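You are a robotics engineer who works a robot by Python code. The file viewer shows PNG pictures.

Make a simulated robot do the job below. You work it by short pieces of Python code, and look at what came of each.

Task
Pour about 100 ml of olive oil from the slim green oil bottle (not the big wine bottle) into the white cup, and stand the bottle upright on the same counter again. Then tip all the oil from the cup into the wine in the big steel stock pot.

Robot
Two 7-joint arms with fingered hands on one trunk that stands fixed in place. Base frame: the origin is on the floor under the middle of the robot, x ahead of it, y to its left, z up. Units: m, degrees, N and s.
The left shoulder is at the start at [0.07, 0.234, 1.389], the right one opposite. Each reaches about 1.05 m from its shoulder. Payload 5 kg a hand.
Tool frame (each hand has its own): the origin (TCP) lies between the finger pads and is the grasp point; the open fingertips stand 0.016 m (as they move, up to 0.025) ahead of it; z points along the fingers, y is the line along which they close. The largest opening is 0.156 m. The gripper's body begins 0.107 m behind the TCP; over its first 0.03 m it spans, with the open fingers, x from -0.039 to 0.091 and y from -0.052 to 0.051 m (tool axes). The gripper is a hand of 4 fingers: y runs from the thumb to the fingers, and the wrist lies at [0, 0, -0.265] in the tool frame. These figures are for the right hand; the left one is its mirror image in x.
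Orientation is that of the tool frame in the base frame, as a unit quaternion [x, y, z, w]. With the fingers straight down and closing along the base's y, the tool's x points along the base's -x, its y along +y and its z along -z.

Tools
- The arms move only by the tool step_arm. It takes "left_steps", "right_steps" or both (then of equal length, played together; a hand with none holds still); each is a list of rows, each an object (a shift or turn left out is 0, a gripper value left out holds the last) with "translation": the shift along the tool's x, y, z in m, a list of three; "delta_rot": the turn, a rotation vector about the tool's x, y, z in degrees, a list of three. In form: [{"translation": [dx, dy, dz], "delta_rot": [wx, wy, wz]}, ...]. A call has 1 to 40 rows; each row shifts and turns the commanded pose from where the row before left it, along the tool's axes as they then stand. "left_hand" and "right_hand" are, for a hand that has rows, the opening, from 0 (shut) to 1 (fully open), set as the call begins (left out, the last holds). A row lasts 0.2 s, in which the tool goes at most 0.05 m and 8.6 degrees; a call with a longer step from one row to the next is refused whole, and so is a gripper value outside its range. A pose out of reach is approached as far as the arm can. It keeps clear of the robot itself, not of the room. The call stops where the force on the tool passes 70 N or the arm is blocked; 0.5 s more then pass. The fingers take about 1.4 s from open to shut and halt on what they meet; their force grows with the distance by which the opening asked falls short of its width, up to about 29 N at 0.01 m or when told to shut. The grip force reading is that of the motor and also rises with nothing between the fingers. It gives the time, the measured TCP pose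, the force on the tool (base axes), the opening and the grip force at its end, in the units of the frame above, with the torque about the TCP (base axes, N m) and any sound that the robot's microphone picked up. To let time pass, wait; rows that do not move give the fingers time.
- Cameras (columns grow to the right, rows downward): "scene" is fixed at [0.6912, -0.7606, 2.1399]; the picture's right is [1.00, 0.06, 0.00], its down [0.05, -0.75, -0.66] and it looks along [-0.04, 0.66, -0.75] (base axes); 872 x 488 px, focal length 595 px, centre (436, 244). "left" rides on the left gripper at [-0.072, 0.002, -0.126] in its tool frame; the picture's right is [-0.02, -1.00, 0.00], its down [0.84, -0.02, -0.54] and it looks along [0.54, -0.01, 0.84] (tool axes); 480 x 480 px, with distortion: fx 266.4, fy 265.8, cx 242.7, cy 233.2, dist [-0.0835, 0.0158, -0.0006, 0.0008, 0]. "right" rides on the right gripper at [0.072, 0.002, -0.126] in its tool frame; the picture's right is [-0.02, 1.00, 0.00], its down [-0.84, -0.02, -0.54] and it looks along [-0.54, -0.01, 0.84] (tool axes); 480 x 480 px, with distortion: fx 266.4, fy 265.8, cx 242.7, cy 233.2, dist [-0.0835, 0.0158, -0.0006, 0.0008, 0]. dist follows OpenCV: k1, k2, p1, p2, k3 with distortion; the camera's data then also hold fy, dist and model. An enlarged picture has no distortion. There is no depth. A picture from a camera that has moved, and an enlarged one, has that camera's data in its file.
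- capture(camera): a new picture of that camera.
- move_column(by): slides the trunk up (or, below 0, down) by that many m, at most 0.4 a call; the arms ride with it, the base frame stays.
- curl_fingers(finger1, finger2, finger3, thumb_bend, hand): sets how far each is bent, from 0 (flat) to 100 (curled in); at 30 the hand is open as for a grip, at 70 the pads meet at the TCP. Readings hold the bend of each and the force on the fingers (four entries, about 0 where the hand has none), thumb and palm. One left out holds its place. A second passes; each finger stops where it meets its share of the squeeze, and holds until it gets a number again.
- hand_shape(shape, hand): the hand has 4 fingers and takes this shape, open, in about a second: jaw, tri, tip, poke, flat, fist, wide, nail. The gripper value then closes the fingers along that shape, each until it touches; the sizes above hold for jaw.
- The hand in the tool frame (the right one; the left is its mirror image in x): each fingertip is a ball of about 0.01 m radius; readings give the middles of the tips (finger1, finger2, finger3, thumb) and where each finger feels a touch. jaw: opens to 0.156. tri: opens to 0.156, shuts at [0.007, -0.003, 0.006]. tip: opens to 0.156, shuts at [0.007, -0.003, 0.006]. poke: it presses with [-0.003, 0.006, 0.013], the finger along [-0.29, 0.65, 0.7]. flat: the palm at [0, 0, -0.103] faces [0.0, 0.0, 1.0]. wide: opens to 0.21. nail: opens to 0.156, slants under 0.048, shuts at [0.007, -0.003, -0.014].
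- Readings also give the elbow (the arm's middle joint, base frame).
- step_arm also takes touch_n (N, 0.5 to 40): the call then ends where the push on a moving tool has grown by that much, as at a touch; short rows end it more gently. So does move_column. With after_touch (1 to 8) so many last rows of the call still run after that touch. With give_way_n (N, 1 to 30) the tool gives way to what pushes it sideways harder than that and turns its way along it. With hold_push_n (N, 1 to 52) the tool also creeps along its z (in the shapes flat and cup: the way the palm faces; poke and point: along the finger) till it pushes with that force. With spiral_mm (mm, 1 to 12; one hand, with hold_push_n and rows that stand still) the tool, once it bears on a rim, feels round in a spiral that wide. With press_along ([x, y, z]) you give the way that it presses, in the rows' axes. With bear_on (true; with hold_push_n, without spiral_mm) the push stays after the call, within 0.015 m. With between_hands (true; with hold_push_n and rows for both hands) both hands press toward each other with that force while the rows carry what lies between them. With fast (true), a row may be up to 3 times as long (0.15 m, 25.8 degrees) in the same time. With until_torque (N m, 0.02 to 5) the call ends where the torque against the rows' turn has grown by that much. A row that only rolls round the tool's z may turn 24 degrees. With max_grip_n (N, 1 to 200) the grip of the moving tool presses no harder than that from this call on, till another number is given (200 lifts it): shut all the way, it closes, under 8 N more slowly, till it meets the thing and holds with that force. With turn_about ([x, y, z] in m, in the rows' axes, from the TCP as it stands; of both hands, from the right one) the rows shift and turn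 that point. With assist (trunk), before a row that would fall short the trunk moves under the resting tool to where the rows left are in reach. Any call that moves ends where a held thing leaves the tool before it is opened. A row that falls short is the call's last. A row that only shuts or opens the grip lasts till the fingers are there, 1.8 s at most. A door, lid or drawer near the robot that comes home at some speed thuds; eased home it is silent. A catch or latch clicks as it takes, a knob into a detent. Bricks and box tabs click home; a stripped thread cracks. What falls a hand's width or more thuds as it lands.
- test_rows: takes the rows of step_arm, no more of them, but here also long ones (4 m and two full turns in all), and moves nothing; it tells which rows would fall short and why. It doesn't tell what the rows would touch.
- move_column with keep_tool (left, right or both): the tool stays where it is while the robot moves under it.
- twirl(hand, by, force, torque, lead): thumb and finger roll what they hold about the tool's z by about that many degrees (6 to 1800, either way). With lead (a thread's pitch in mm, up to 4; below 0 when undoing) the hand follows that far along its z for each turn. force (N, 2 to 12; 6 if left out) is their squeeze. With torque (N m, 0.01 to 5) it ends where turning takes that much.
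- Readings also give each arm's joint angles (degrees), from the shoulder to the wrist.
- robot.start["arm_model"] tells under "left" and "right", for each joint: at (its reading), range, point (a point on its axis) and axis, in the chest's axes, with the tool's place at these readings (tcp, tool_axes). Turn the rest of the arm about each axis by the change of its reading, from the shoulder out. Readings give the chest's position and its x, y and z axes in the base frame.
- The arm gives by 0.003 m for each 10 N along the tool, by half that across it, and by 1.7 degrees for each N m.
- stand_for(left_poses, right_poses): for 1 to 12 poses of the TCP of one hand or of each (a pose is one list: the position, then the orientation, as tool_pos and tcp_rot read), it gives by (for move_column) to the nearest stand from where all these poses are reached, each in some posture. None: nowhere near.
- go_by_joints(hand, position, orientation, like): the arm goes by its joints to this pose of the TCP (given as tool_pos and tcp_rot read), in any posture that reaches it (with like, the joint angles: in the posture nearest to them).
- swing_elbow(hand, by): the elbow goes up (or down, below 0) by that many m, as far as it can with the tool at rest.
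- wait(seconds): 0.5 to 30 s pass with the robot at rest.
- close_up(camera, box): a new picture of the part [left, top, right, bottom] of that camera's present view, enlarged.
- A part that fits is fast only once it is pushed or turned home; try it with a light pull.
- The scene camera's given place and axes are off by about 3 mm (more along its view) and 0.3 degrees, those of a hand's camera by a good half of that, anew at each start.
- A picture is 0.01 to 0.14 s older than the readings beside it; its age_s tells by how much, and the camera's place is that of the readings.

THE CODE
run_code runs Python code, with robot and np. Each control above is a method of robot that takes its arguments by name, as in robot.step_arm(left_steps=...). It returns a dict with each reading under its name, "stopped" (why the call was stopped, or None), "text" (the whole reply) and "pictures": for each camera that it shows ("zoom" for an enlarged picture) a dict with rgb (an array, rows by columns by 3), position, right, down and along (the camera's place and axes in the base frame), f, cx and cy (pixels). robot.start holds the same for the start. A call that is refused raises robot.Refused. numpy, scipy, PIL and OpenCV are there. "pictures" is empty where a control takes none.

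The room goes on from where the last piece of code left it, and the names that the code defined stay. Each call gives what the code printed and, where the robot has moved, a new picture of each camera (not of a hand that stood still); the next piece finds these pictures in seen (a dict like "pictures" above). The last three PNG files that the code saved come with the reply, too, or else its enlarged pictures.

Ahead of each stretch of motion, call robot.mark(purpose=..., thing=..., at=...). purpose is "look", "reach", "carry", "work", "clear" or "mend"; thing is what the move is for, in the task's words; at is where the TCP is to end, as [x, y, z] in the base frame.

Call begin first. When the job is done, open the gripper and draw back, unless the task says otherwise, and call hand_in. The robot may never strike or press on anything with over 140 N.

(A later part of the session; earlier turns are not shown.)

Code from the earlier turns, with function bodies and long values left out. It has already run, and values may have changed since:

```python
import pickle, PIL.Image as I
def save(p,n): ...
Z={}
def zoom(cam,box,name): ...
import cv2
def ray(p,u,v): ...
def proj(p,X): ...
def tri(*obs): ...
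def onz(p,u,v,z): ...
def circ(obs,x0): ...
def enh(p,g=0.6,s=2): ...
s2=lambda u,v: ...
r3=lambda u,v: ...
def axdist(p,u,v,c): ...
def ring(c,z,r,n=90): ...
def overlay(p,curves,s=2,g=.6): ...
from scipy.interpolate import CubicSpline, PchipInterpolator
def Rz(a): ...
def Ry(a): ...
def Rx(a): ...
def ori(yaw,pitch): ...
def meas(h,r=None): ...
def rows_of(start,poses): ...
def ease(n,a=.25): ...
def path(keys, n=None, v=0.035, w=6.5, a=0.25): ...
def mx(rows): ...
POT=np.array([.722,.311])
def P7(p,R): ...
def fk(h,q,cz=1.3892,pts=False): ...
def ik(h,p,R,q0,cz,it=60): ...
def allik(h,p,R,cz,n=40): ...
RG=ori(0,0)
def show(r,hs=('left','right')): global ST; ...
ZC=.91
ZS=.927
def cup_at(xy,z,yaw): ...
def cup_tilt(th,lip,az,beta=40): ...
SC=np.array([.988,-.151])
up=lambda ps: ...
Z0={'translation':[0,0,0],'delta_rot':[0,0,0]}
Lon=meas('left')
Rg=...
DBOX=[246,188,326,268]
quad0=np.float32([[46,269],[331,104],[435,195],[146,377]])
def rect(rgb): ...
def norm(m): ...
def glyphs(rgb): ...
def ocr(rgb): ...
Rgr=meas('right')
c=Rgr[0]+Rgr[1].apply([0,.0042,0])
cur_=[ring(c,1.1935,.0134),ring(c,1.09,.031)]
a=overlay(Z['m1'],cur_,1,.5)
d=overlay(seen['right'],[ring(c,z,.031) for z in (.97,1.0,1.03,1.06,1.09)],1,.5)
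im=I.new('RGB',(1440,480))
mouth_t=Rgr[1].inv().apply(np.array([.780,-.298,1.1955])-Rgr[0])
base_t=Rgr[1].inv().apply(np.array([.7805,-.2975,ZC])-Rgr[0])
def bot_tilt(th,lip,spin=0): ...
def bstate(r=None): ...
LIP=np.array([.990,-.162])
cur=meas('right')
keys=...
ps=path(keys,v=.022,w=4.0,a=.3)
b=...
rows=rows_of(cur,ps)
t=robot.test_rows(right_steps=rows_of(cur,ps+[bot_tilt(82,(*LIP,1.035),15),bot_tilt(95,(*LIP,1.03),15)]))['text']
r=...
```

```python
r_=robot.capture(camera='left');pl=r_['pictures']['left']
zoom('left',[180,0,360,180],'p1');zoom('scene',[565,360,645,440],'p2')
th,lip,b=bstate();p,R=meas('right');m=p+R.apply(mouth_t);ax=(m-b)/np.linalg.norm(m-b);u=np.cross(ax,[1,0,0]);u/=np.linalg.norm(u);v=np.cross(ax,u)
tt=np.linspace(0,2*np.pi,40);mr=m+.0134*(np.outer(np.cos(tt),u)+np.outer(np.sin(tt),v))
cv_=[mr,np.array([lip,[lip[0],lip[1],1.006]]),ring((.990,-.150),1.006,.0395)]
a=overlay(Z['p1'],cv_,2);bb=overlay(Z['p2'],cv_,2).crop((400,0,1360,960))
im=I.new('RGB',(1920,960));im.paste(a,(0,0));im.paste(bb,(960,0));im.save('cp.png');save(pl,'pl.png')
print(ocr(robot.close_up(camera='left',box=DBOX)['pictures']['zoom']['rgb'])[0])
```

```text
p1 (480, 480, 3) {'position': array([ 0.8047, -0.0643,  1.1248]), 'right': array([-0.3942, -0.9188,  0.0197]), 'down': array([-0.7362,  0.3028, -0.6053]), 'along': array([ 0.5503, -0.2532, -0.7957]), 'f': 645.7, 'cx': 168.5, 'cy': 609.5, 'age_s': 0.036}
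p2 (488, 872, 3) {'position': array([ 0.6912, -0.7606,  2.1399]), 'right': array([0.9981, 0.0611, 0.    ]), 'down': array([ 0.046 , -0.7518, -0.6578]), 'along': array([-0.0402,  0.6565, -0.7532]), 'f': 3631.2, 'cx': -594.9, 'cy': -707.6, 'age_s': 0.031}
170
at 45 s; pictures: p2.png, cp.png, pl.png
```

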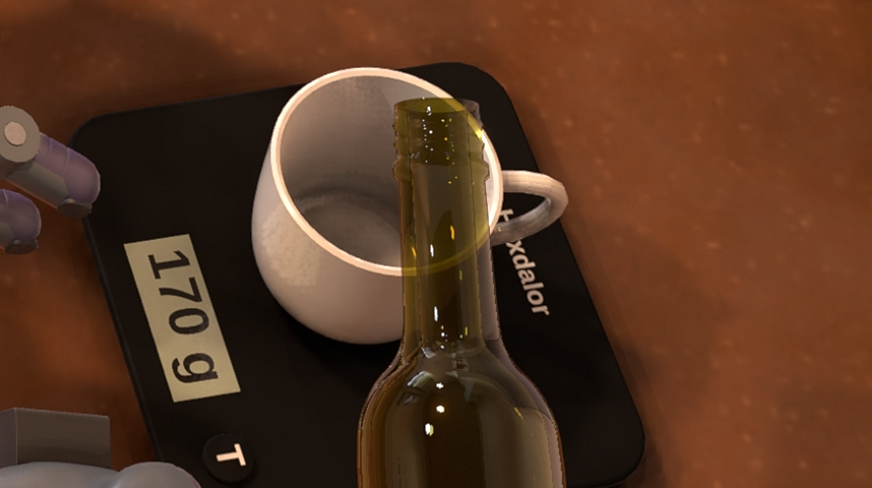

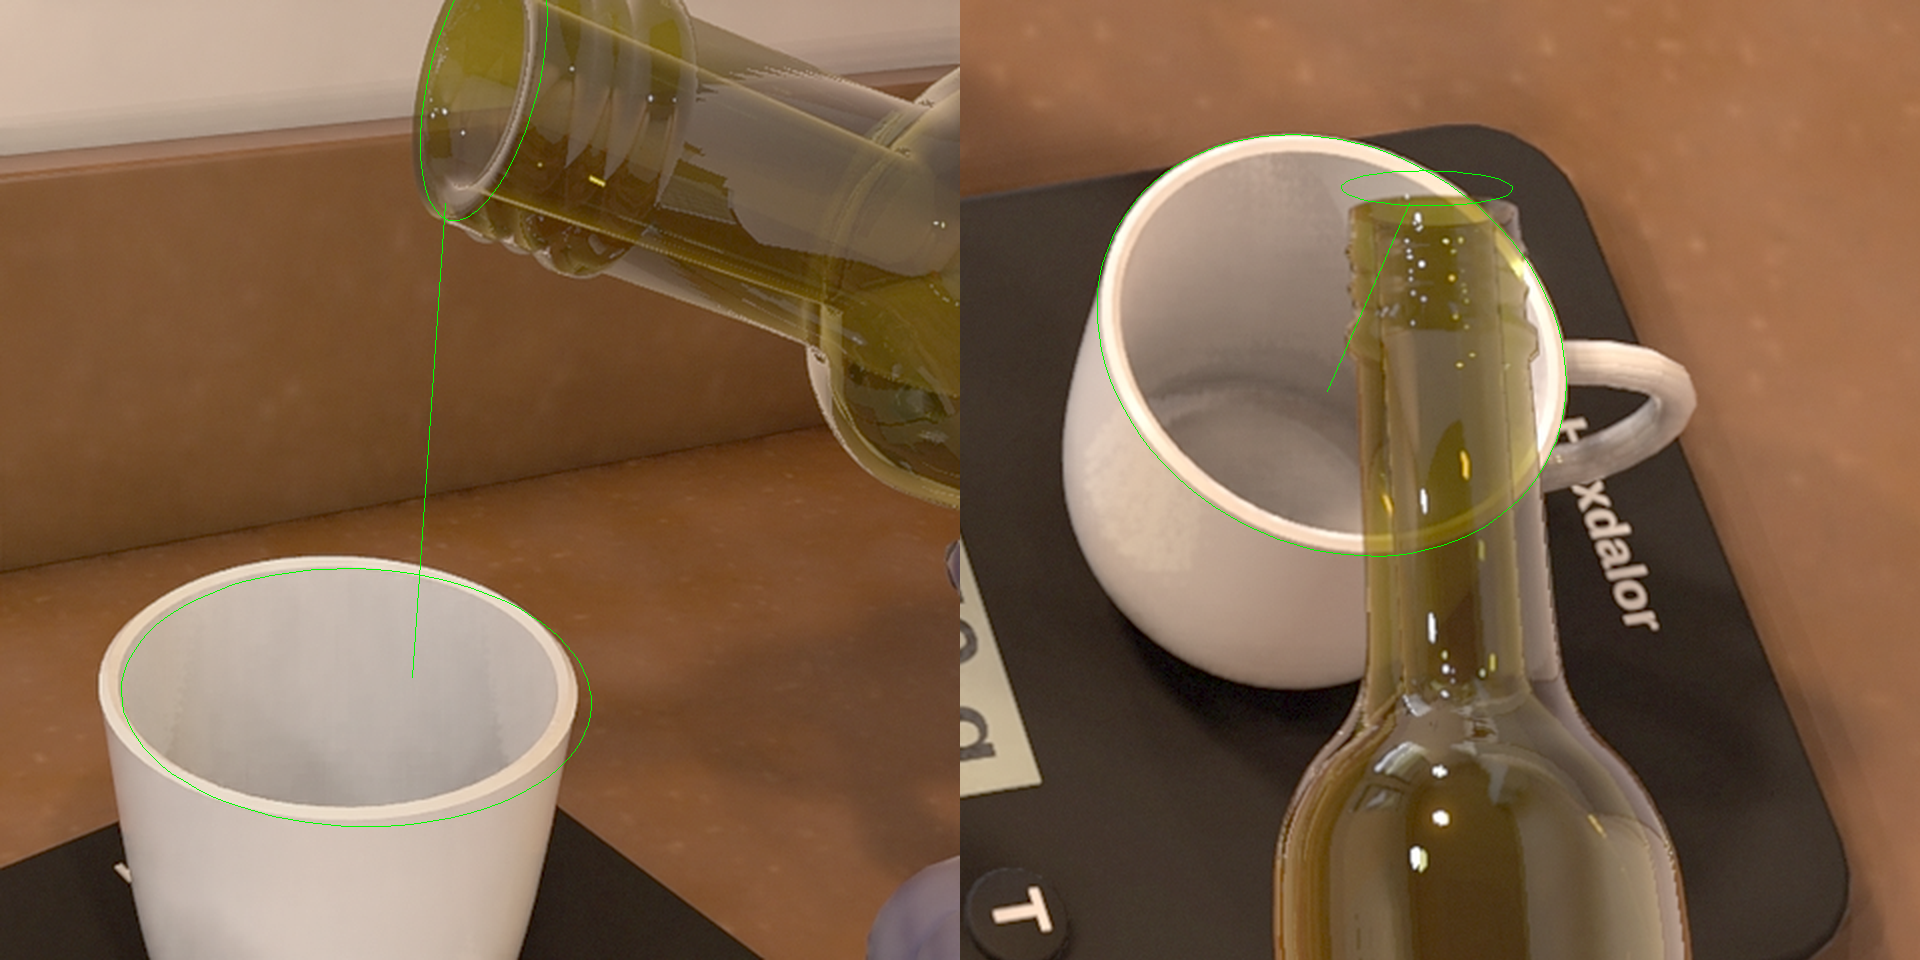

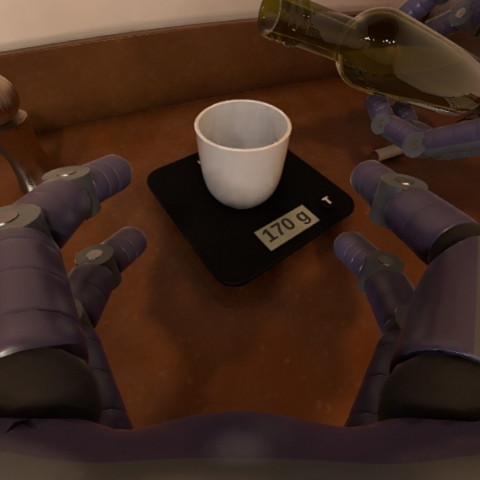

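```python
hs=np.linspace(.006,.2855,560);rr_=np.interp(hs,[0,.183,.195,.205,.213,.222,.2855],[.0284,.0284,.0265,.022,.015,.0105,.0100])
def vret(th):
    t=np.radians(th);y0=.010-(.2855-hs)/np.tan(t)   # liquid where y>y0
    c=np.clip(y0/rr_,-1,1);A=rr_**2*(np.arccos(c)-c*np.sqrt(1-c*c));return A.sum()*(hs[1]-hs[0])*1e6
print('V0',(np.pi*rr_**2)[hs<.1485].sum()*(hs[1]-hs[0])*1e6,[(t,round(vret(t))) for t in range(78,91)])
def rect(rgb):
    g=np.asarray(rgb).astype('float32').mean(2);gb=cv2.GaussianBlur(g,(0,0),1.5)
    mk=np.zeros(g.shape,'uint8');cv2.fillConvexPoly(mk,quad0.astype('int32'),1);lvl=np.percentile(gb[mk>0],70)
    m=((gb>.55*lvl)&(cv2.dilate(mk,np.ones((61,61),'uint8'))>0)).astype('uint8')
    c=max(cv2.findContours(m,cv2.RETR_EXTERNAL,cv2.CHAIN_APPROX_NONE)[0],key=cv2.contourArea)[:,0].astype('float32')
    q=np.float32([c[(c@d).argmax()] for d in ([-1,0],[.15,-1],[1,0],[-.1,1])])
    if np.abs(q-quad0).max()>30:q=quad0
    return cv2.warpPerspective(g,cv2.getPerspectiveTransform(q,np.float32([[0,0],[300,0],[300,120],[0,120]])),(300,120))
LOG=[]
def weigh(last):
    rgb=robot.close_up(camera='left',box=DBOX)['pictures']['zoom']['rgb']
    try: v,S,g=ocr(rgb)
    except Exception as e: return None,0,np.zeros((120,300))
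    if len(S)!=3: return None,0,g
    c=[(sum(S[i][int(ch)] for i,ch in enumerate(str(w))),w) for w in range(max(165,last-3),last+45)]
    s,w=max(c);return w,min(S[i][int(ch)] for i,ch in enumerate(str(w))),g
w,s,g=weigh(170);print(w,s);I.fromarray(np.clip(g*1.8,0,255).astype('uint8')).save('ocr.png')
def lipz(th): return float(np.interp(th,[73,80,83,95],[1.072,1.042,1.032,1.03]))
def BP(th,z=None): return bot_tilt(th,(*LIP,lipz(th) if z is None else z),15)
print(robot.test_rows(right_steps=rows_of(BP(73),[BP(t) for t in np.arange(74,93,1.)]))['text'])
```

```text
V0 362.3452648071516 [(78, 480), (79, 468), (80, 454), (81, 436), (82, 414), (83, 385), (84, 353), (85, 319), (86, 283), (87, 247), (88, 211), (89, 175), (90, 140)]
170 0.9963271021842957
every row is in reach
right fingertips at the last pose, as now bent (base frame): [[0.985, -0.348, 1.01], [0.985, -0.304, 1.009], [1.004, -0.301, 1.077], [1.004, -0.345, 1.079]]
at 45 s; pictures: scene, ocr.png
```

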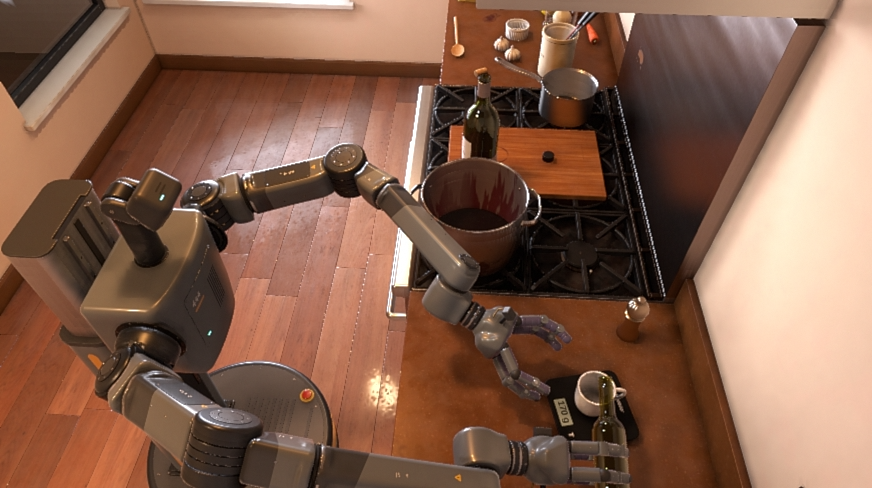

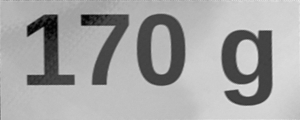

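```python
TH=73.
def tilt_to(th,n):
    global TH
    ths=TH+(th-TH)*(ease(n,.4) if n>3 else np.arange(1,n+1)/n)
    r=robot.step_arm(right_steps=rows_of(BP(TH),[BP(t) for t in ths]));TH=th;return r
robot.mark(purpose='work',thing='olive oil from the bottle into the white cup',at=[float(x) for x in BP(87)[0]])
r=tilt_to(81.5,7);last=170;tl=r['clock'];rate=0;bad=0;why='loops'
try:
  for it in range(60):
    w,s,g=weigh(last);t=r['clock'];dt=max(t-tl,.3)
    LOG.append((t,TH,round(bstate(r)[0],2),w,round(s,2),g))
    if r['stopped']: why=r['stopped'];break
    if w is None or s<.6:
        bad+=1;w=int(last+rate*dt)
        if bad>=2: why='unreadable';break
    else: bad=0
    dw=w-last;rate=.35*rate+.65*dw/dt;last=w;tl=t
    if w+max(rate,0)*(.55+.5*dt)>=261: why='target';break
    if w<172: d=.6
    else:
        want=np.clip((262-w)/3.5,3,9);d=float(np.clip(dw/33+.07*(want-rate),-.6,.6))
    if TH+d>90.5: why='angle';break
    r=tilt_to(TH+d,2)
finally:
    r=robot.step_arm(right_steps=rows_of(BP(TH),[BP(TH-3),BP(TH-6),BP(min(TH-8,78.5)),BP(min(TH-9,77))]));TH=min(TH-9,77)
show(r,['right']);print(why,weigh(last)[:2])
for l in LOG:print(l[:5])
n=len(LOG);im=I.new('L',(150*8,60*((n+7)//8)))
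for i,l in enumerate(LOG): im.paste(I.fromarray(np.clip(l[5]*1.8,0,255).astype('uint8')).resize((150,60)),(150*(i%8),60*(i//8)))
im.save('ocr.png');save(robot.capture(camera='left')['pictures']['left'],'pl.png')
```

```text
t 63.9 stopped None chest [0.0005, 0.0002, 1.0963] {}
  right [0.9918, -0.3241, 1.0325] z [ 0.966  0.063 -0.25 ] F [0.5, 0.3, -6.4] T [0.08, 0.0, -0.02] w 0.0519 g 28.7 q [-62.6, 140.1, 35.3, 69.0, -11.8, -11.4, -27.2] el [0.3341, -0.4421, 1.2029]
angle (237, np.float64(0.9300534725189209))
(47.2, 81.5, np.float64(81.21), 170, np.float64(0.99))
(48.0, 82.1, np.float64(81.79), 170, np.float64(1.0))
(48.7, 82.69999999999999, np.float64(82.36), 170, np.float64(0.99))
(49.5, 83.29999999999998, np.float64(82.78), 170, np.float64(0.99))
(50.4, 83.89999999999998, np.float64(83.57), 170, np.float64(1.0))
(51.2, 84.49999999999997, np.float64(84.22), 170, np.float64(0.99))
(51.9, 85.09999999999997, np.float64(84.61), 170, np.float64(1.0))
(52.6, 85.69999999999996, np.float64(85.31), 170, np.float64(0.99))
(53.3, 86.29999999999995, np.float64(85.88), 170, np.float64(1.0))
(54.2, 86.89999999999995, np.float64(86.64), 170, np.float64(1.0))
(55.0, 87.49999999999994, np.float64(87.0), 173, np.float64(0.91))
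(55.7, 88.05028409090903, np.float64(87.63), 177, np.float64(0.99))
(56.6, 88.48177746212116, np.float64(88.1), 182, np.float64(0.94))
(57.6, 88.89861327335854, np.float64(88.57), 190, np.float64(0.96))
(58.3, 89.27939974668556, np.float64(89.07), 197, np.float64(0.96))
(59.2, 89.49444773962274, np.float64(89.07), 205, np.float64(0.92))
(60.0, 89.74295191088814, np.float64(89.49), 211, np.float64(0.93))
(61.6, 89.99514806780073, np.float64(89.78), 224, np.float64(0.88))
(62.6, 90.45353225302316, np.float64(90.17), 231, np.float64(0.91))
at 64 s; pictures: scene, right, ocr.png, pl.png
```

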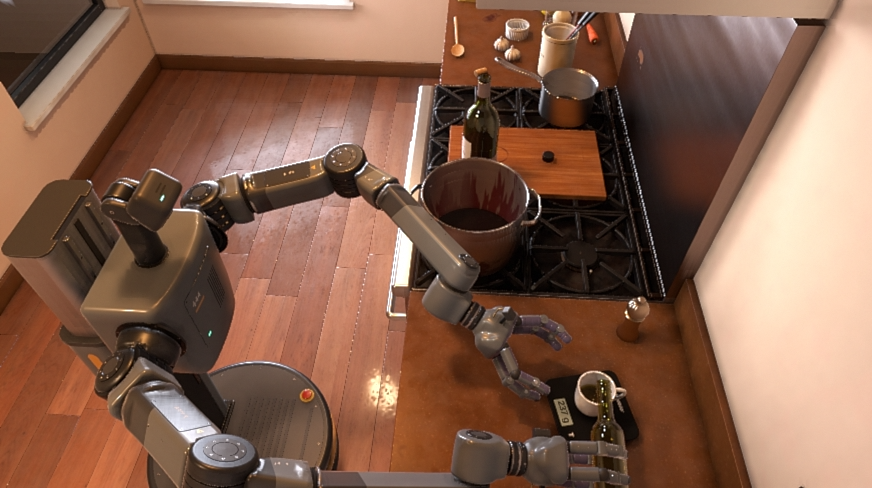

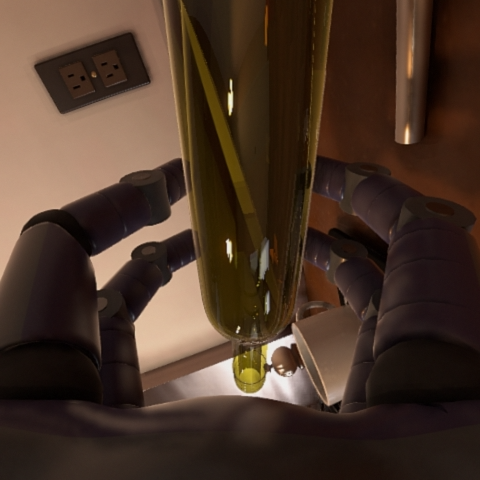

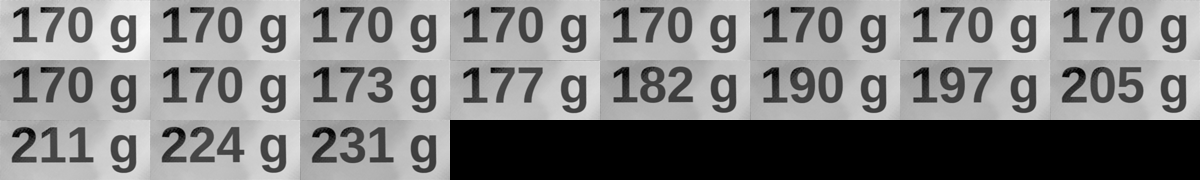

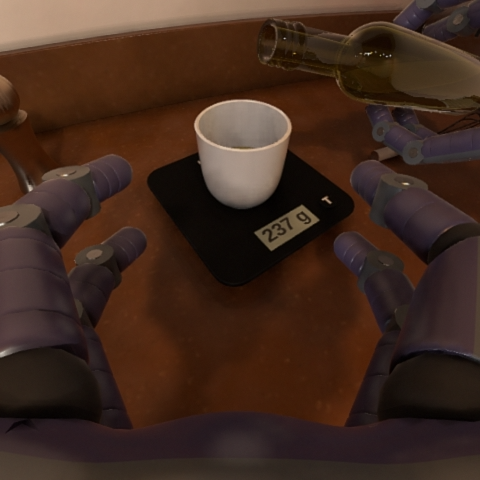

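```python
LOG=[]
robot.mark(purpose='work',thing='olive oil from the bottle into the white cup',at=[float(x) for x in BP(90.4)[0]])
last=237;rate=0;bad=0;why='loops'
try:
  r=tilt_to(90.3,9);tl=r['clock']-.8
  for it in range(25):
    w,s,g=weigh(last);t=r['clock'];dt=max(t-tl,.3)
    LOG.append((t,round(TH,2),round(bstate(r)[0],2),w,round(s,2),g))
    if r['stopped']: why=r['stopped'];break
    if w is None or s<.6:
        bad+=1;w=int(last+rate*dt)
        if bad>=2: why='unreadable';break
    else: bad=0
    dw=w-last;rate=.35*rate+.65*dw/dt;last=w;tl=t
    if w+max(rate,0)*(.75+.4)>=261.5: why='target';break
    want=np.clip((262-w)/3.,3.5,6);d=float(np.clip(dw/33+.06*(want-rate),0,.35))
    if TH+d>93: why='angle';break
    r=tilt_to(TH+d,2)
finally:
    r=robot.step_arm(right_steps=rows_of(BP(TH),[BP(TH-3),BP(TH-6),BP(TH-8.5),BP(TH-10)]));TH=TH-10
show(r,['right']);print(why,weigh(last)[:2])
for l in LOG:print(l[:5])
zoom('left',[150,20,370,270],'pl');zoom('scene',[530,350,660,470],'p2')
```

```text
t 70.8 stopped None chest [0.0016, -0.0006, 1.0982] {}
  right [0.9908, -0.326, 1.0249] z [ 0.965  0.039 -0.26 ] F [0.5, 0.5, -6.0] T [0.09, 0.0, -0.02] w 0.0522 g 28.7 q [-61.8, 141.3, 32.9, 69.4, -10.0, -12.5, -31.0] el [0.3332, -0.4413, 1.2098]
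target (259, np.float64(0.9232704639434814))
(66.4, 90.3, np.float64(89.88), 237, np.float64(0.92))
(67.3, 90.65, np.float64(90.4), 240, np.float64(0.89))
(68.4, 90.97, np.float64(90.76), 248, np.float64(0.89))
(68.9, 91.16, np.float64(90.76), 251, np.float64(0.93))
(69.5, 91.16, np.float64(90.71), 255, np.float64(0.92))
pl (480, 480, 3) {'position': array([ 0.8048, -0.0643,  1.1248]), 'right': array([-0.3942, -0.9188,  0.0199]), 'down': array([-0.7362,  0.3027, -0.6052]), 'along': array([ 0.5501, -0.2533, -0.7958]), 'f': 480.3, 'cx': 206.4, 'cy': 412.0, 'age_s': 0.036}
p2 (488, 872, 3) {'position': array([ 0.6912, -0.7606,  2.1399]), 'right': array([0.9981, 0.0611, 0.    ]), 'down': array([ 0.046 , -0.7518, -0.6578]), 'along': array([-0.0402,  0.6565, -0.7532]), 'f': 2420.8, 'cx': -210.6, 'cy': -431.1, 'age_s': 0.032}
at 71 s; pictures: scene, right, pl.png, p2.png
```

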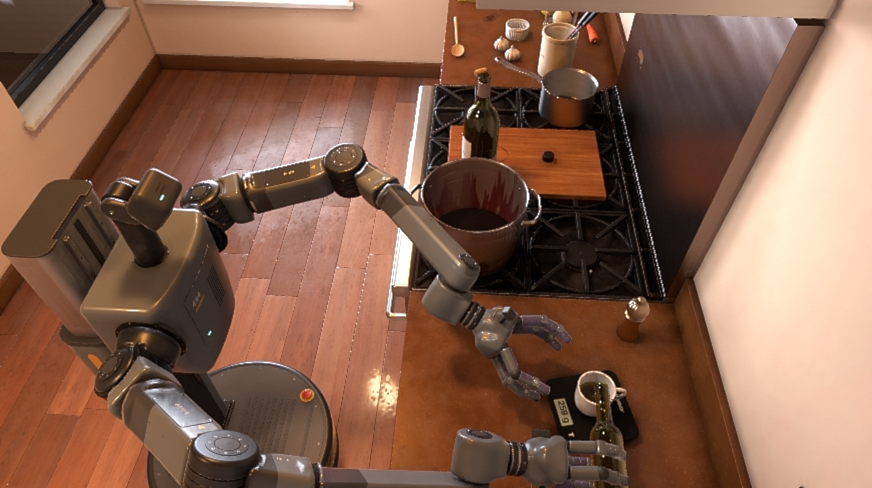

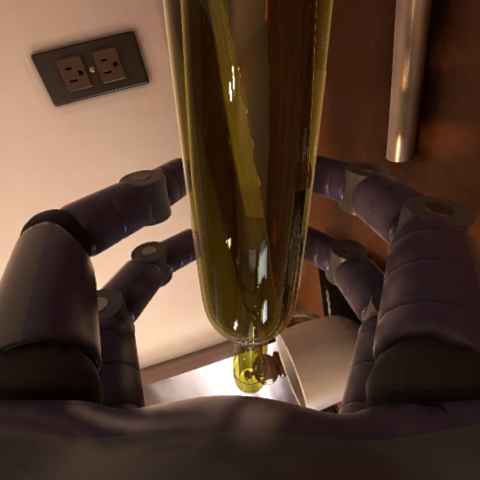

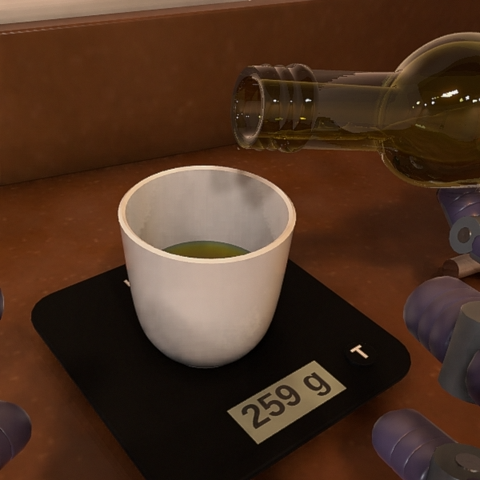

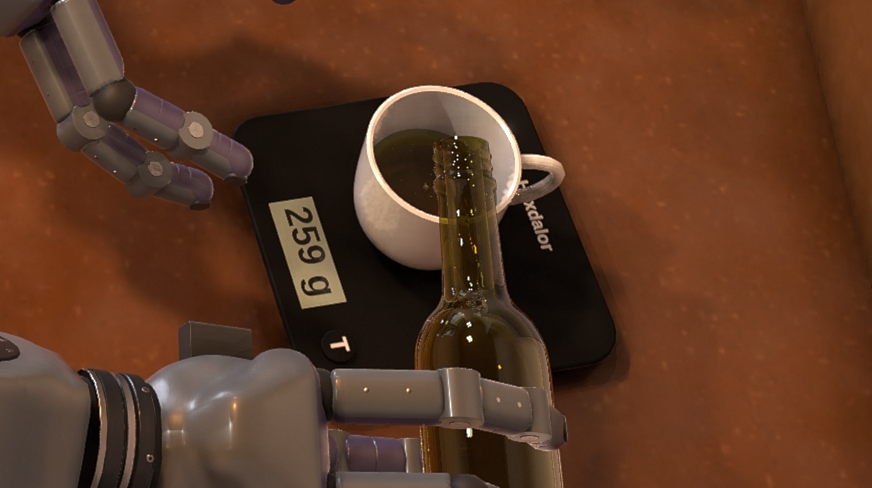

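```python
cur=BP(TH);home=(Rgr[0]+[.002,-.002,0],Rgr[1])
keys=[cur,BP(73),bot_tilt(58,(.972,-.174,1.14),13),bot_tilt(33,(.89,-.228,1.215),7),(home[0]+[.008,0,.03],Rx(-2)*home[1]),(home[0]+[0,0,.008],home[1])]
ps=path(keys,v=.024,w=4.5,a=.3)
print([round(float((p+R.apply(base_t))[2]-.031*np.sqrt(max(0,1-R.apply([-1,0,0])[2]**2))),3) for p,R in ps])
rows=rows_of(cur,ps);print(mx(rows));t=robot.test_rows(right_steps=rows)['text'];print(t)
if t.startswith('every'):
    robot.mark(purpose='carry',thing='slim green oil bottle',at=[float(x) for x in home[0]])
    r=robot.step_arm(right_steps=rows);show(r,['right']);print(bstate(),r['right_fingertips'])
```

```text
[0.974, 0.973, 0.972, 0.97, 0.969, 0.97, 0.972, 0.972, 0.971, 0.97, 0.969, 0.968, 0.967, 0.965, 0.962, 0.959, 0.956, 0.952, 0.949, 0.946, 0.942, 0.938, 0.928, 0.92, 0.918]
(25, np.float64(0.0165), np.float64(4.98))
every row is in reach
right fingertips at the last pose, as now bent (base frame): [[0.787, -0.26, 1.016], [0.787, -0.261, 1.06], [0.788, -0.332, 1.06], [0.787, -0.332, 1.016]]
t 76.5 stopped None chest [0.0015, -0.0008, 1.0984] {}
  right [0.7833, -0.3011, 1.039] z [ 1.    -0.004  0.   ] F [-0.5, -0.3, -5.3] T [-0.04, -0.02, 0.0] w 0.052 g 29.0 q [-50.0, 111.7, 29.5, 115.3, -25.0, -45.6, 37.6] el [0.199, -0.5533, 1.166]
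(np.float64(0.26964708829893275), array([ 0.7815, -0.2866,  1.2041]), array([ 0.7812, -0.2973,  0.9186])) [[0.022, 0.0402, 0.0055], [-0.0215, 0.0401, 0.0048], [-0.0221, -0.0311, 0.0065], [0.0222, -0.031, 0.0047]]
at 77 s; pictures: scene, right
```

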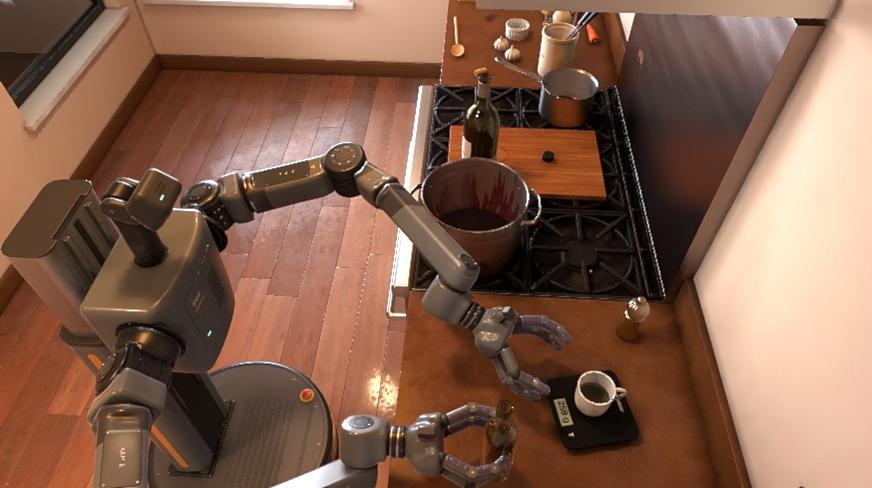

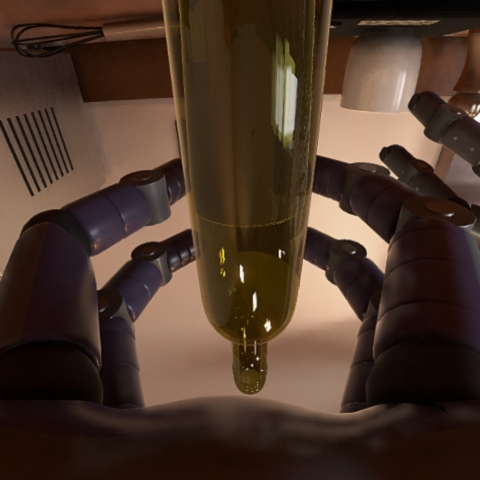

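```python
cur=meas('right')
ps=[(cur[0]+[0,0,-d],cur[1]) for d in (.003,.0055,.007,.0085,.0095,.0105,.0115,.0125,.0135,.0145)]
robot.mark(purpose='carry',thing='slim green oil bottle',at=[float(x) for x in cur[0]-[0,0,.009]])
r=robot.step_arm(right_steps=rows_of(cur,ps),touch_n=5.0);show(r,['right']);print(bstate())
```

```text
t 78.4 stopped stopped in row 7 (right hand): the force on the tool changed by as much as was asked; the commanded pose now lies on the row's line, as far along as the tool got chest [0.0009, -0.0012, 1.0973] {}
  right [0.7821, -0.3002, 1.0306] z [ 1.    -0.003 -0.001] F [-0.1, 0.3, -2.6] T [0.01, -0.02, -0.02] w 0.0518 g 28.8 q [-50.9, 111.9, 29.4, 115.1, -26.0, -46.0, 38.6] el [0.202, -0.5533, 1.1693]
(np.float64(0.2308744993425107), array([ 0.7805, -0.2854,  1.1957]), array([ 0.7798, -0.2965,  0.9102]))
at 78 s; pictures: scene, right
```

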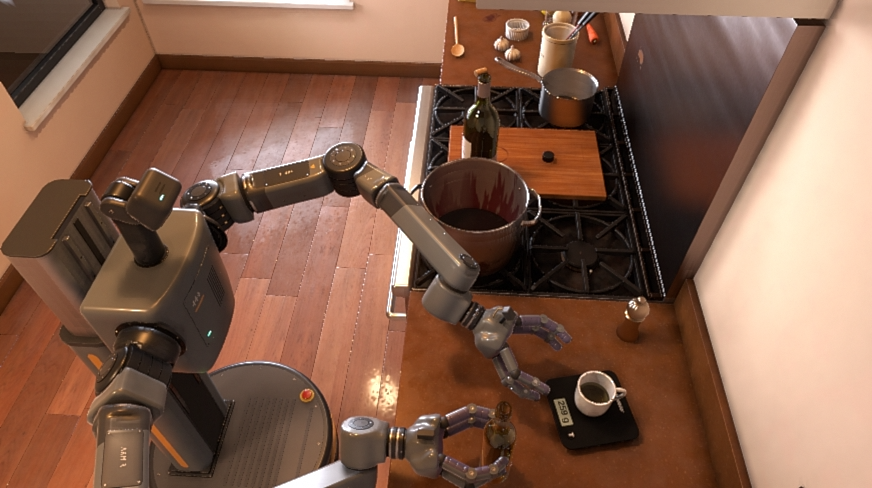

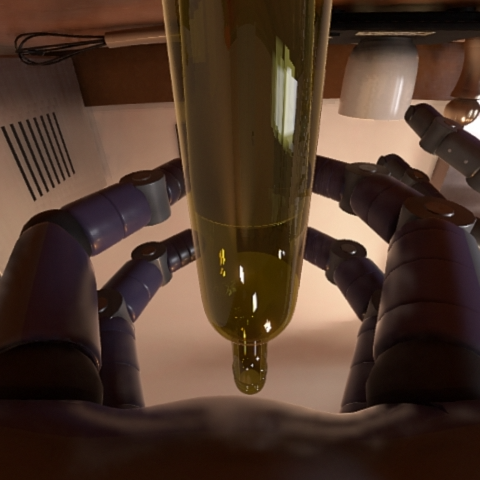

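```python
Rw=(np.array([.665,-.31,1.05]),RG)
robot.mark(purpose='clear',thing='slim green oil bottle',at=[float(x) for x in Rw[0]])
r=robot.step_arm(right_steps=[Z0],right_hand=0.8);show(r,['right'])
if r['right_width']>.11:
    cl,cr=meas('left'),meas('right')
    Lg2=(Lon[0]+[0,0,-.002],Lon[1])
    l=rows_of(cl,path([cl,Lg2],n=8));rr=rows_of(cr,path([cr,(cr[0]+[-.06,0,.006],cr[1]),Rw],n=8));print(mx(l),mx(rr))
    robot.mark(purpose='reach',thing='white cup',at=[float(x) for x in Lg2[0]])
    r=robot.step_arm(left_steps=l,right_steps=rr);show(r)
```

```text
t 80.8 stopped None chest [0.0007, -0.0012, 1.0973] {}
  right [0.7809, -0.3006, 1.0297] z [ 1.    -0.001 -0.003] F [-0.4, 0.1, -0.7] T [-0.01, -0.02, -0.01] w 0.1254 g 0.0 q [-51.0, 111.9, 29.3, 115.0, -26.2, -46.0, 38.7] el [0.202, -0.5533, 1.1693]
(8, np.float64(0.0168), np.float64(0.02)) (8, np.float64(0.018), np.float64(0.12))
t 82.9 stopped None chest [0.0006, -0.0011, 1.0973] {}
  left [0.9846, -0.1463, 0.9756] z [ 0.861 -0.379 -0.338] F [-0.3, 0.3, -0.1] T [0.0, 0.03, -0.02] w 0.1129 g 0.1 q [91.9, 2.0, -95.3, 36.4, -113.7, 20.9, -59.1] el [0.4228, 0.2115, 1.1057]
  right [0.6656, -0.3101, 1.0498] z [ 1.    -0.003  0.003] F [0.0, -0.3, 0.0] T [0.0, -0.02, -0.01] w 0.1254 g 0.0 q [-41.9, 83.5, 24.0, 135.1, -26.2, -43.8, 13.1] el [0.0742, -0.5834, 1.0575]
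at 83 s; pictures: scene, right, left
```

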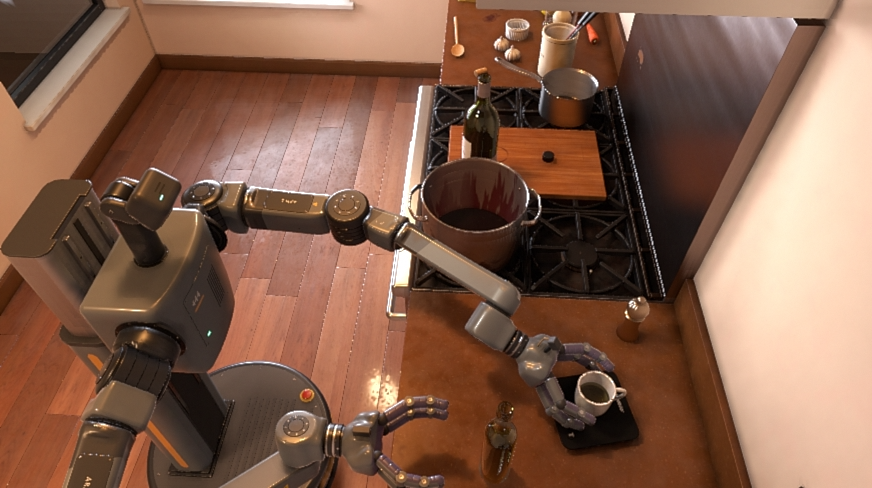

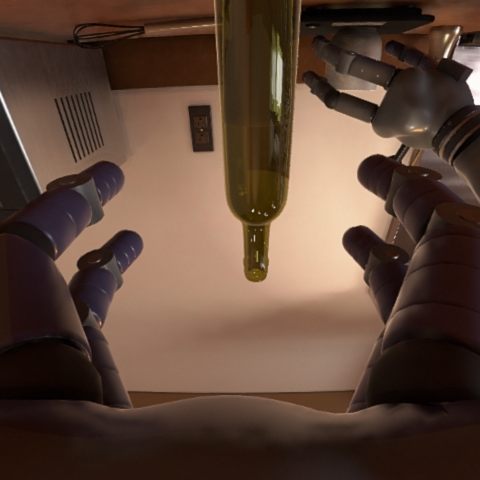

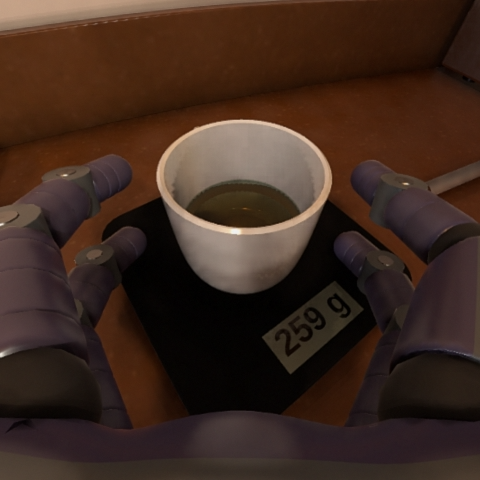

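```python
robot.mark(purpose='reach',thing='white cup',at=[float(x) for x in meas('left')[0]])
r=robot.step_arm(left_steps=[Z0],left_hand=0.0,max_grip_n=22);show(r,['left']);print(r['left_finger forces'],r['left_fingertips'])
cur=meas('left');cup_in_tool=cur[1].inv().apply(np.array([.9905,-.149,ZS])-cur[0]);print(cup_in_tool)
def CT(th):
    return cup_tilt(th,(np.interp(th,[15,50,130],[.728,.722,.722]),np.interp(th,[15,50,130],[.285,.311,.315]),float(PchipInterpolator([15,45,70,95,130],[1.208,1.165,1.14,1.13,1.13])(th))),5+25*th/130,40)
keys=[cur,cup_at(SC+[-.012,.008],.962,-23),cup_at((.87,-.04),1.085,-15),cup_at((.775,.12),1.15,-5),CT(15)]
carry=path(keys,v=.03,w=4,a=.35)
tilt=[CT(t) for t in np.linspace(15,128,20)]
pts=[[x,y,z] for x in(-.042,0,.042) for y in(-.075,0,.075) for z in(-.03,-.07,-.107)]+[[x,y,.016] for x in(-.035,.035) for y in(-.055,.055)]+[[x,y,z] for x in(-.095,.06) for y in(-.03,.03) for z in(-.11,-.17)]+[[.06*np.cos(a),.06*np.sin(a),z] for a in np.arange(0,6.28,.78) for z in(-.15,-.2,-.265,-.32)]
R0=ori(0,20);pts+=[list(cup_in_tool+R0.inv().apply([rr*np.cos(a),rr*np.sin(a),h])) for a in np.arange(0,6.28,.52) for rr,h in((.03,0),(.04,.04),(.04,.078))]+[list(cup_in_tool+R0.inv().apply([.063,.03,.055]))]
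pts=np.array(pts)
def clr(p,R):
    X=p+R.apply(pts);rad=np.linalg.norm(X[:,:2]-POT,axis=1);return round(float(np.hypot(rad-.134,np.maximum(0,X[:,2]-1.111)).min()),3)
print([clr(*q) for q in carry]);print([clr(*q) for q in tilt]);print([(q[0]-q[1].apply([0,0,.265])).round(2).tolist() for q in tilt[::4]])
print(mx(rows_of(cur,carry)))
print(robot.test_rows(left_steps=rows_of(cur,carry[1::2]+tilt))['text'])
```

```text
t 86.2 stopped None chest [0.0011, -0.0013, 1.0973] {}
  left [0.9851, -0.1468, 0.9759] z [ 0.862 -0.378 -0.338] F [0.0, -0.1, -0.9] T [0.02, 0.02, 0.01] w 0.0664 g 22.3 q [92.0, 2.0, -95.4, 36.5, -113.9, 21.0, -58.7] el [0.4212, 0.2129, 1.1077]
[18.8, 19.7, 18.8, 0.0, 20.2, 0.1] [[-0.0218, 0.0424, 0.006], [0.0231, 0.0399, 0.0062], [0.0223, -0.0422, 0.0064], [-0.0235, -0.0445, 0.0057]]
[0.044 0.    0.022]
[0.148, 0.148, 0.147, 0.145, 0.145, 0.145, 0.146, 0.15, 0.148, 0.143, 0.123, 0.105, 0.09, 0.08, 0.068, 0.058, 0.057, 0.045, 0.039, 0.038, 0.037, 0.044, 0.05, 0.053, 0.053, 0.054, 0.054, 0.055]
[0.055, 0.051, 0.048, 0.046, 0.044, 0.042, 0.041, 0.04, 0.04, 0.042, 0.045, 0.048, 0.052, 0.056, 0.058, 0.054, 0.05, 0.046, 0.034, 0.022]
[[0.46, 0.28, 1.33], [0.51, 0.3, 1.37], [0.55, 0.31, 1.38], [0.56, 0.28, 1.37], [0.52, 0.23, 1.33]]
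(28, np.float64(0.0317), np.float64(2.45))
every row is in reach
left fingertips at the last pose, as now bent (base frame): [[0.744, 0.275, 1.183], [0.742, 0.303, 1.216], [0.694, 0.355, 1.175], [0.693, 0.329, 1.138]]
at 86 s; pictures: scene, right, left
```

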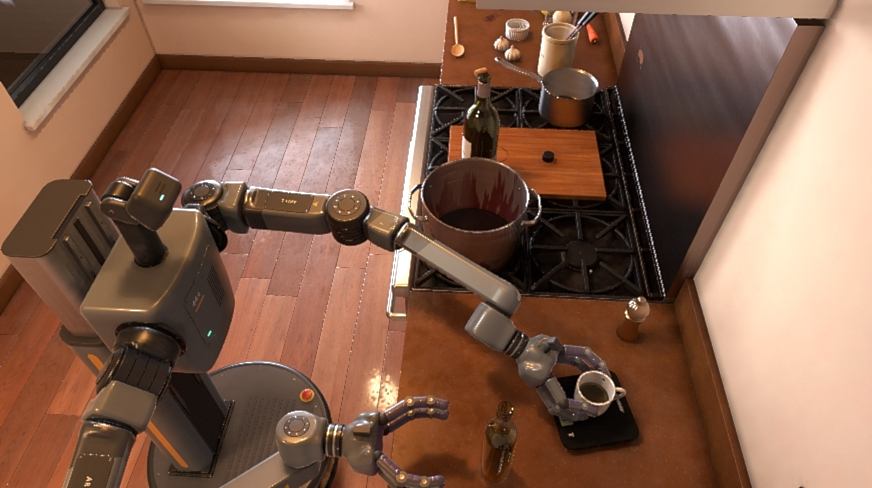

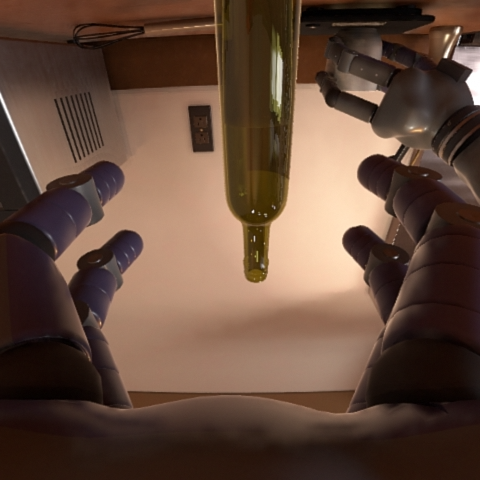

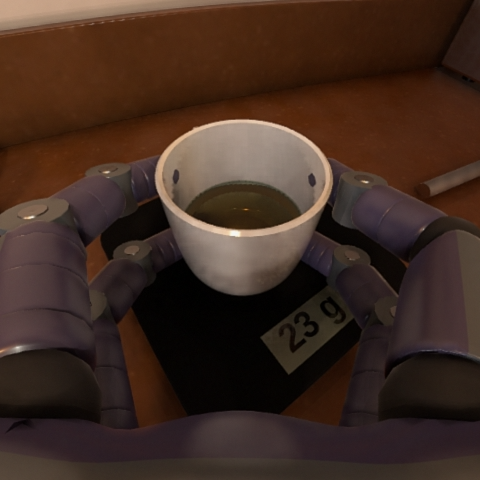

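```python
robot.mark(purpose='carry',thing='white cup with the oil',at=[float(x) for x in carry[-1][0]])
r=robot.step_arm(left_steps=rows_of(cur,carry));show(r,['left']);print(carry[-1][0],r['left_fingertips'])
```

```text
t 92.4 stopped None chest [0.0007, 0.0008, 1.0984] {}
  left [0.6836, 0.3115, 1.1917] z [ 0.849  0.123 -0.514] F [-0.7, -0.3, -2.2] T [0.01, 0.0, -0.04] w 0.0661 g 22.2 q [127.7, 73.1, -94.6, 110.7, -110.6, 73.8, -54.9] el [0.1775, 0.5614, 1.1781]
[0.6864 0.3118 1.1911] [[-0.0218, 0.0424, 0.006], [0.0231, 0.0399, 0.0062], [0.0223, -0.0422, 0.0064], [-0.0235, -0.0445, 0.0057]]
at 92 s; pictures: scene, right, left
```

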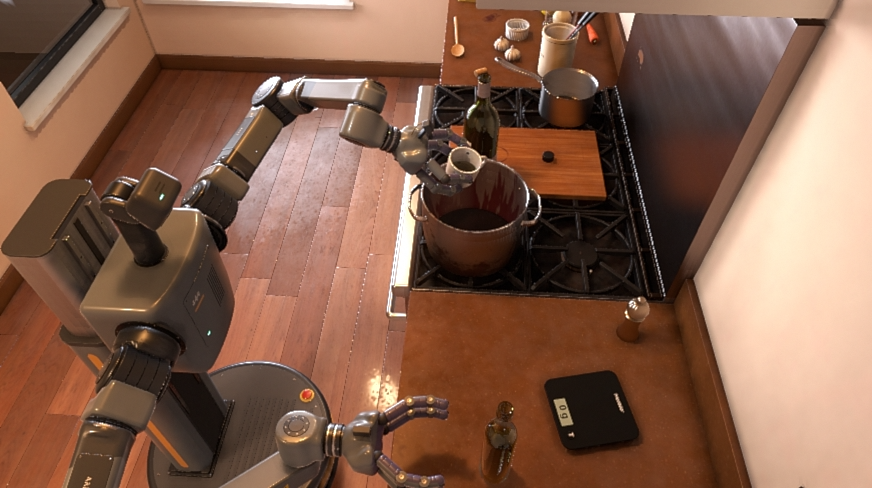

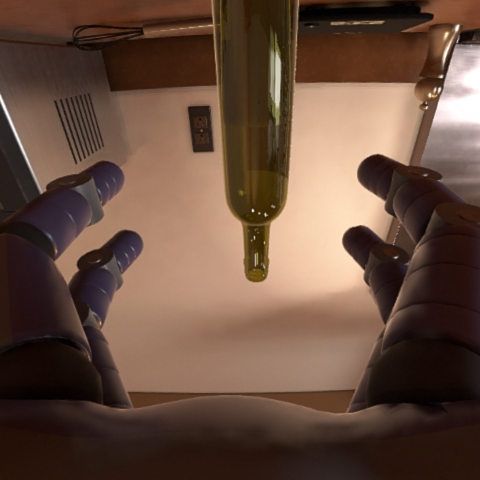

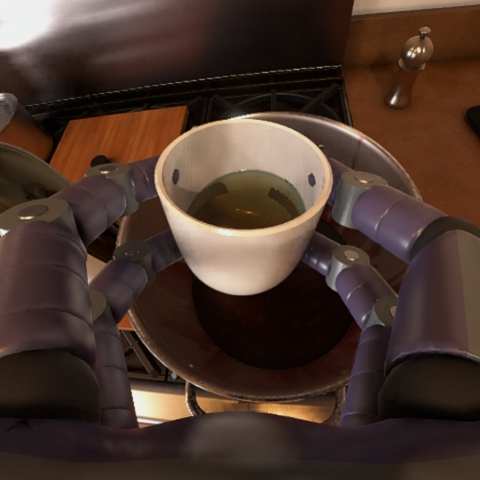

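```python
def CT(th):
    return cup_tilt(th,(np.interp(th,[15,50,130],[.728,.722,.722]),np.interp(th,[15,50,130],[.285,.311,.315]),float(PchipInterpolator([15,45,70,95,130],[1.208,1.165,1.14,1.133,1.135])(th))),5+25*th/130,40)
d=np.r_[1.5,3,4.5,5,5,4.5,3.5,3,np.full(20,2.4),3,3.5,4,4,4,4,3,2,1,.5];ths=15+np.cumsum(d)*107/d.sum()
ps=[CT(t) for t in ths];rows=rows_of(CT(15),ps);print(mx(rows),min(clr(*q) for q in ps))
t=robot.test_rows(left_steps=rows)['text'];print(t)
if t.startswith('every'):
    robot.mark(purpose='work',thing='oil from the cup into the stock pot',at=[float(x) for x in ps[-1][0]])
    r=robot.step_arm(left_steps=rows);show(r,['left']);print(ps[-1][0])
    zoom('left',[130,90,370,330],'e0')
    r=robot.wait(seconds=4);print(r.get('left_mean force'),r['left_wrist_force'])
    zoom('left',[130,90,370,330],'e1');zoom('scene',[400,110,560,270],'e2')
```

```text
(38, np.float64(0.0064), np.float64(5.67)) 0.038
every row is in reach
left fingertips at the last pose, as now bent (base frame): [[0.746, 0.281, 1.189], [0.745, 0.312, 1.22], [0.695, 0.359, 1.175], [0.693, 0.329, 1.142]]
t 100.5 stopped None chest [0.0001, -0.001, 1.0993] {}
  left [0.7164, 0.3168, 1.1859] z [ 0.794  0.433 -0.427] F [0.1, -0.1, -2.1] T [0.0, 0.01, 0.01] w 0.0659 g 21.9 q [134.2, 58.8, -106.9, 106.8, -124.4, 84.4, -161.0] el [0.2253, 0.5181, 1.2388]
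[0.7192 0.3174 1.1861]
e0 (480, 480, 3) {'position': array([0.6161, 0.2127, 1.1901]), 'right': array([-0.6091,  0.5547, -0.5667]), 'down': array([-0.4383,  0.36  ,  0.8236]), 'along': array([0.6609, 0.7501, 0.0239]), 'f': 511.8, 'cx': 225.3, 'cy': 287.4, 'age_s': 0.033}
[0.1, 0.02, -1.62] [-0.1, 0.2, -1.9]
e1 (480, 480, 3) {'position': array([0.6162, 0.2126, 1.1901]), 'right': array([-0.6093,  0.5545, -0.5667]), 'down': array([-0.4382,  0.3602,  0.8236]), 'along': array([0.6608, 0.7502, 0.0235]), 'f': 511.8, 'cx': 225.3, 'cy': 287.4, 'age_s': 0.035}
e2 (488, 872, 3) {'position': array([ 0.6912, -0.7606,  2.1399]), 'right': array([0.9981, 0.0611, 0.    ]), 'down': array([ 0.046 , -0.7518, -0.6578]), 'along': array([-0.0402,  0.6565, -0.7532]), 'f': 1815.6, 'cx': 301.8, 'cy': 408.7, 'age_s': 0.031}
at 105 s; pictures: scene, left, e0.png, e1.png, e2.png
```

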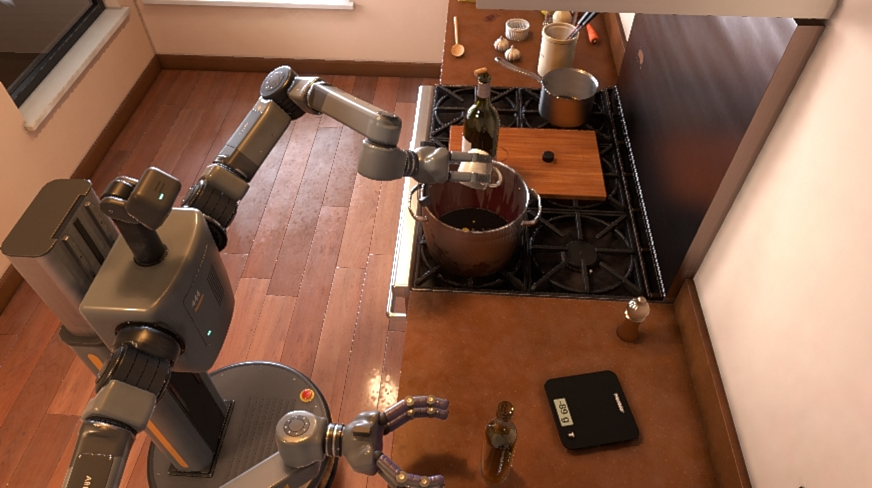

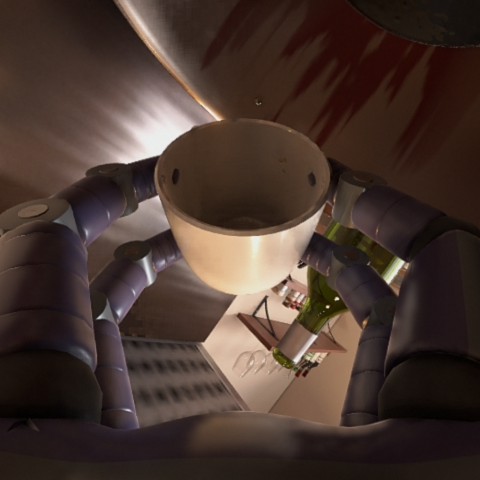

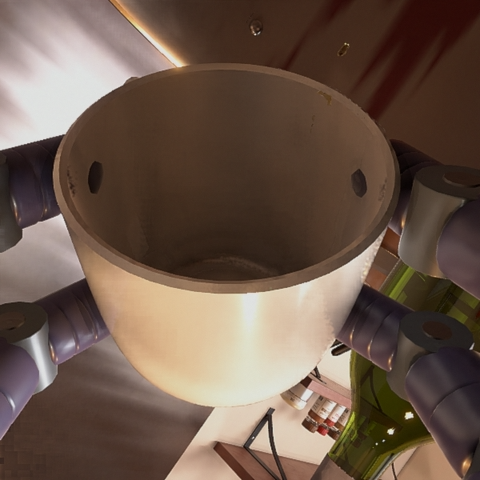

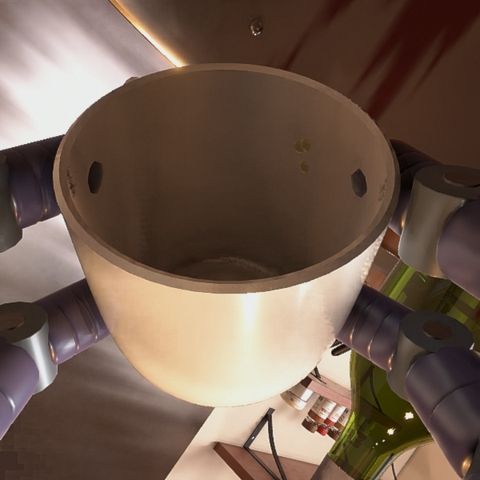

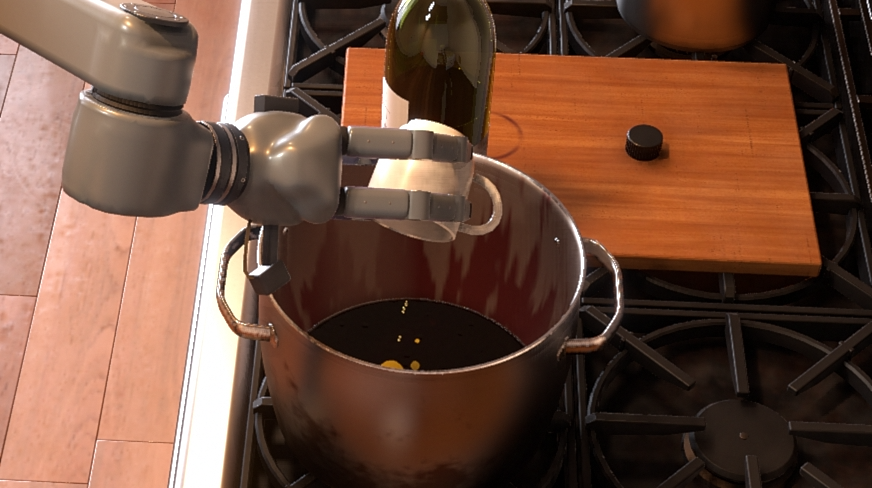

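```python
r=robot.wait(seconds=3);print(r.get('left_mean force'))
zoom('scene',[535,360,650,460],'e3');zoom('left',[130,90,370,330],'e1');zoom('scene',[430,190,520,250],'e2')
```

```text
[0.09, -0.02, -1.7]
e3 (488, 872, 3) {'position': array([ 0.6912, -0.7606,  2.1399]), 'right': array([0.9981, 0.0611, 0.    ]), 'down': array([ 0.046 , -0.7518, -0.6578]), 'along': array([-0.0402,  0.6565, -0.7532]), 'f': 2905.0, 'cx': -327.7, 'cy': -566.1, 'age_s': 0.044}
e1 (480, 480, 3) {'position': array([0.6162, 0.2126, 1.1901]), 'right': array([-0.6093,  0.5545, -0.5667]), 'down': array([-0.4382,  0.3602,  0.8236]), 'along': array([0.6608, 0.7502, 0.0235]), 'f': 511.8, 'cx': 225.3, 'cy': 287.4, 'age_s': 0.049}
e2 (488, 872, 3) {'position': array([ 0.6912, -0.7606,  2.1399]), 'right': array([0.9981, 0.0611, 0.    ]), 'down': array([ 0.046 , -0.7518, -0.6578]), 'along': array([-0.0402,  0.6565, -0.7532]), 'f': 4841.6, 'cx': 118.8, 'cy': 439.2, 'age_s': 0.044}
at 109 s; pictures: scene, e3.png, e1.png, e2.png
```

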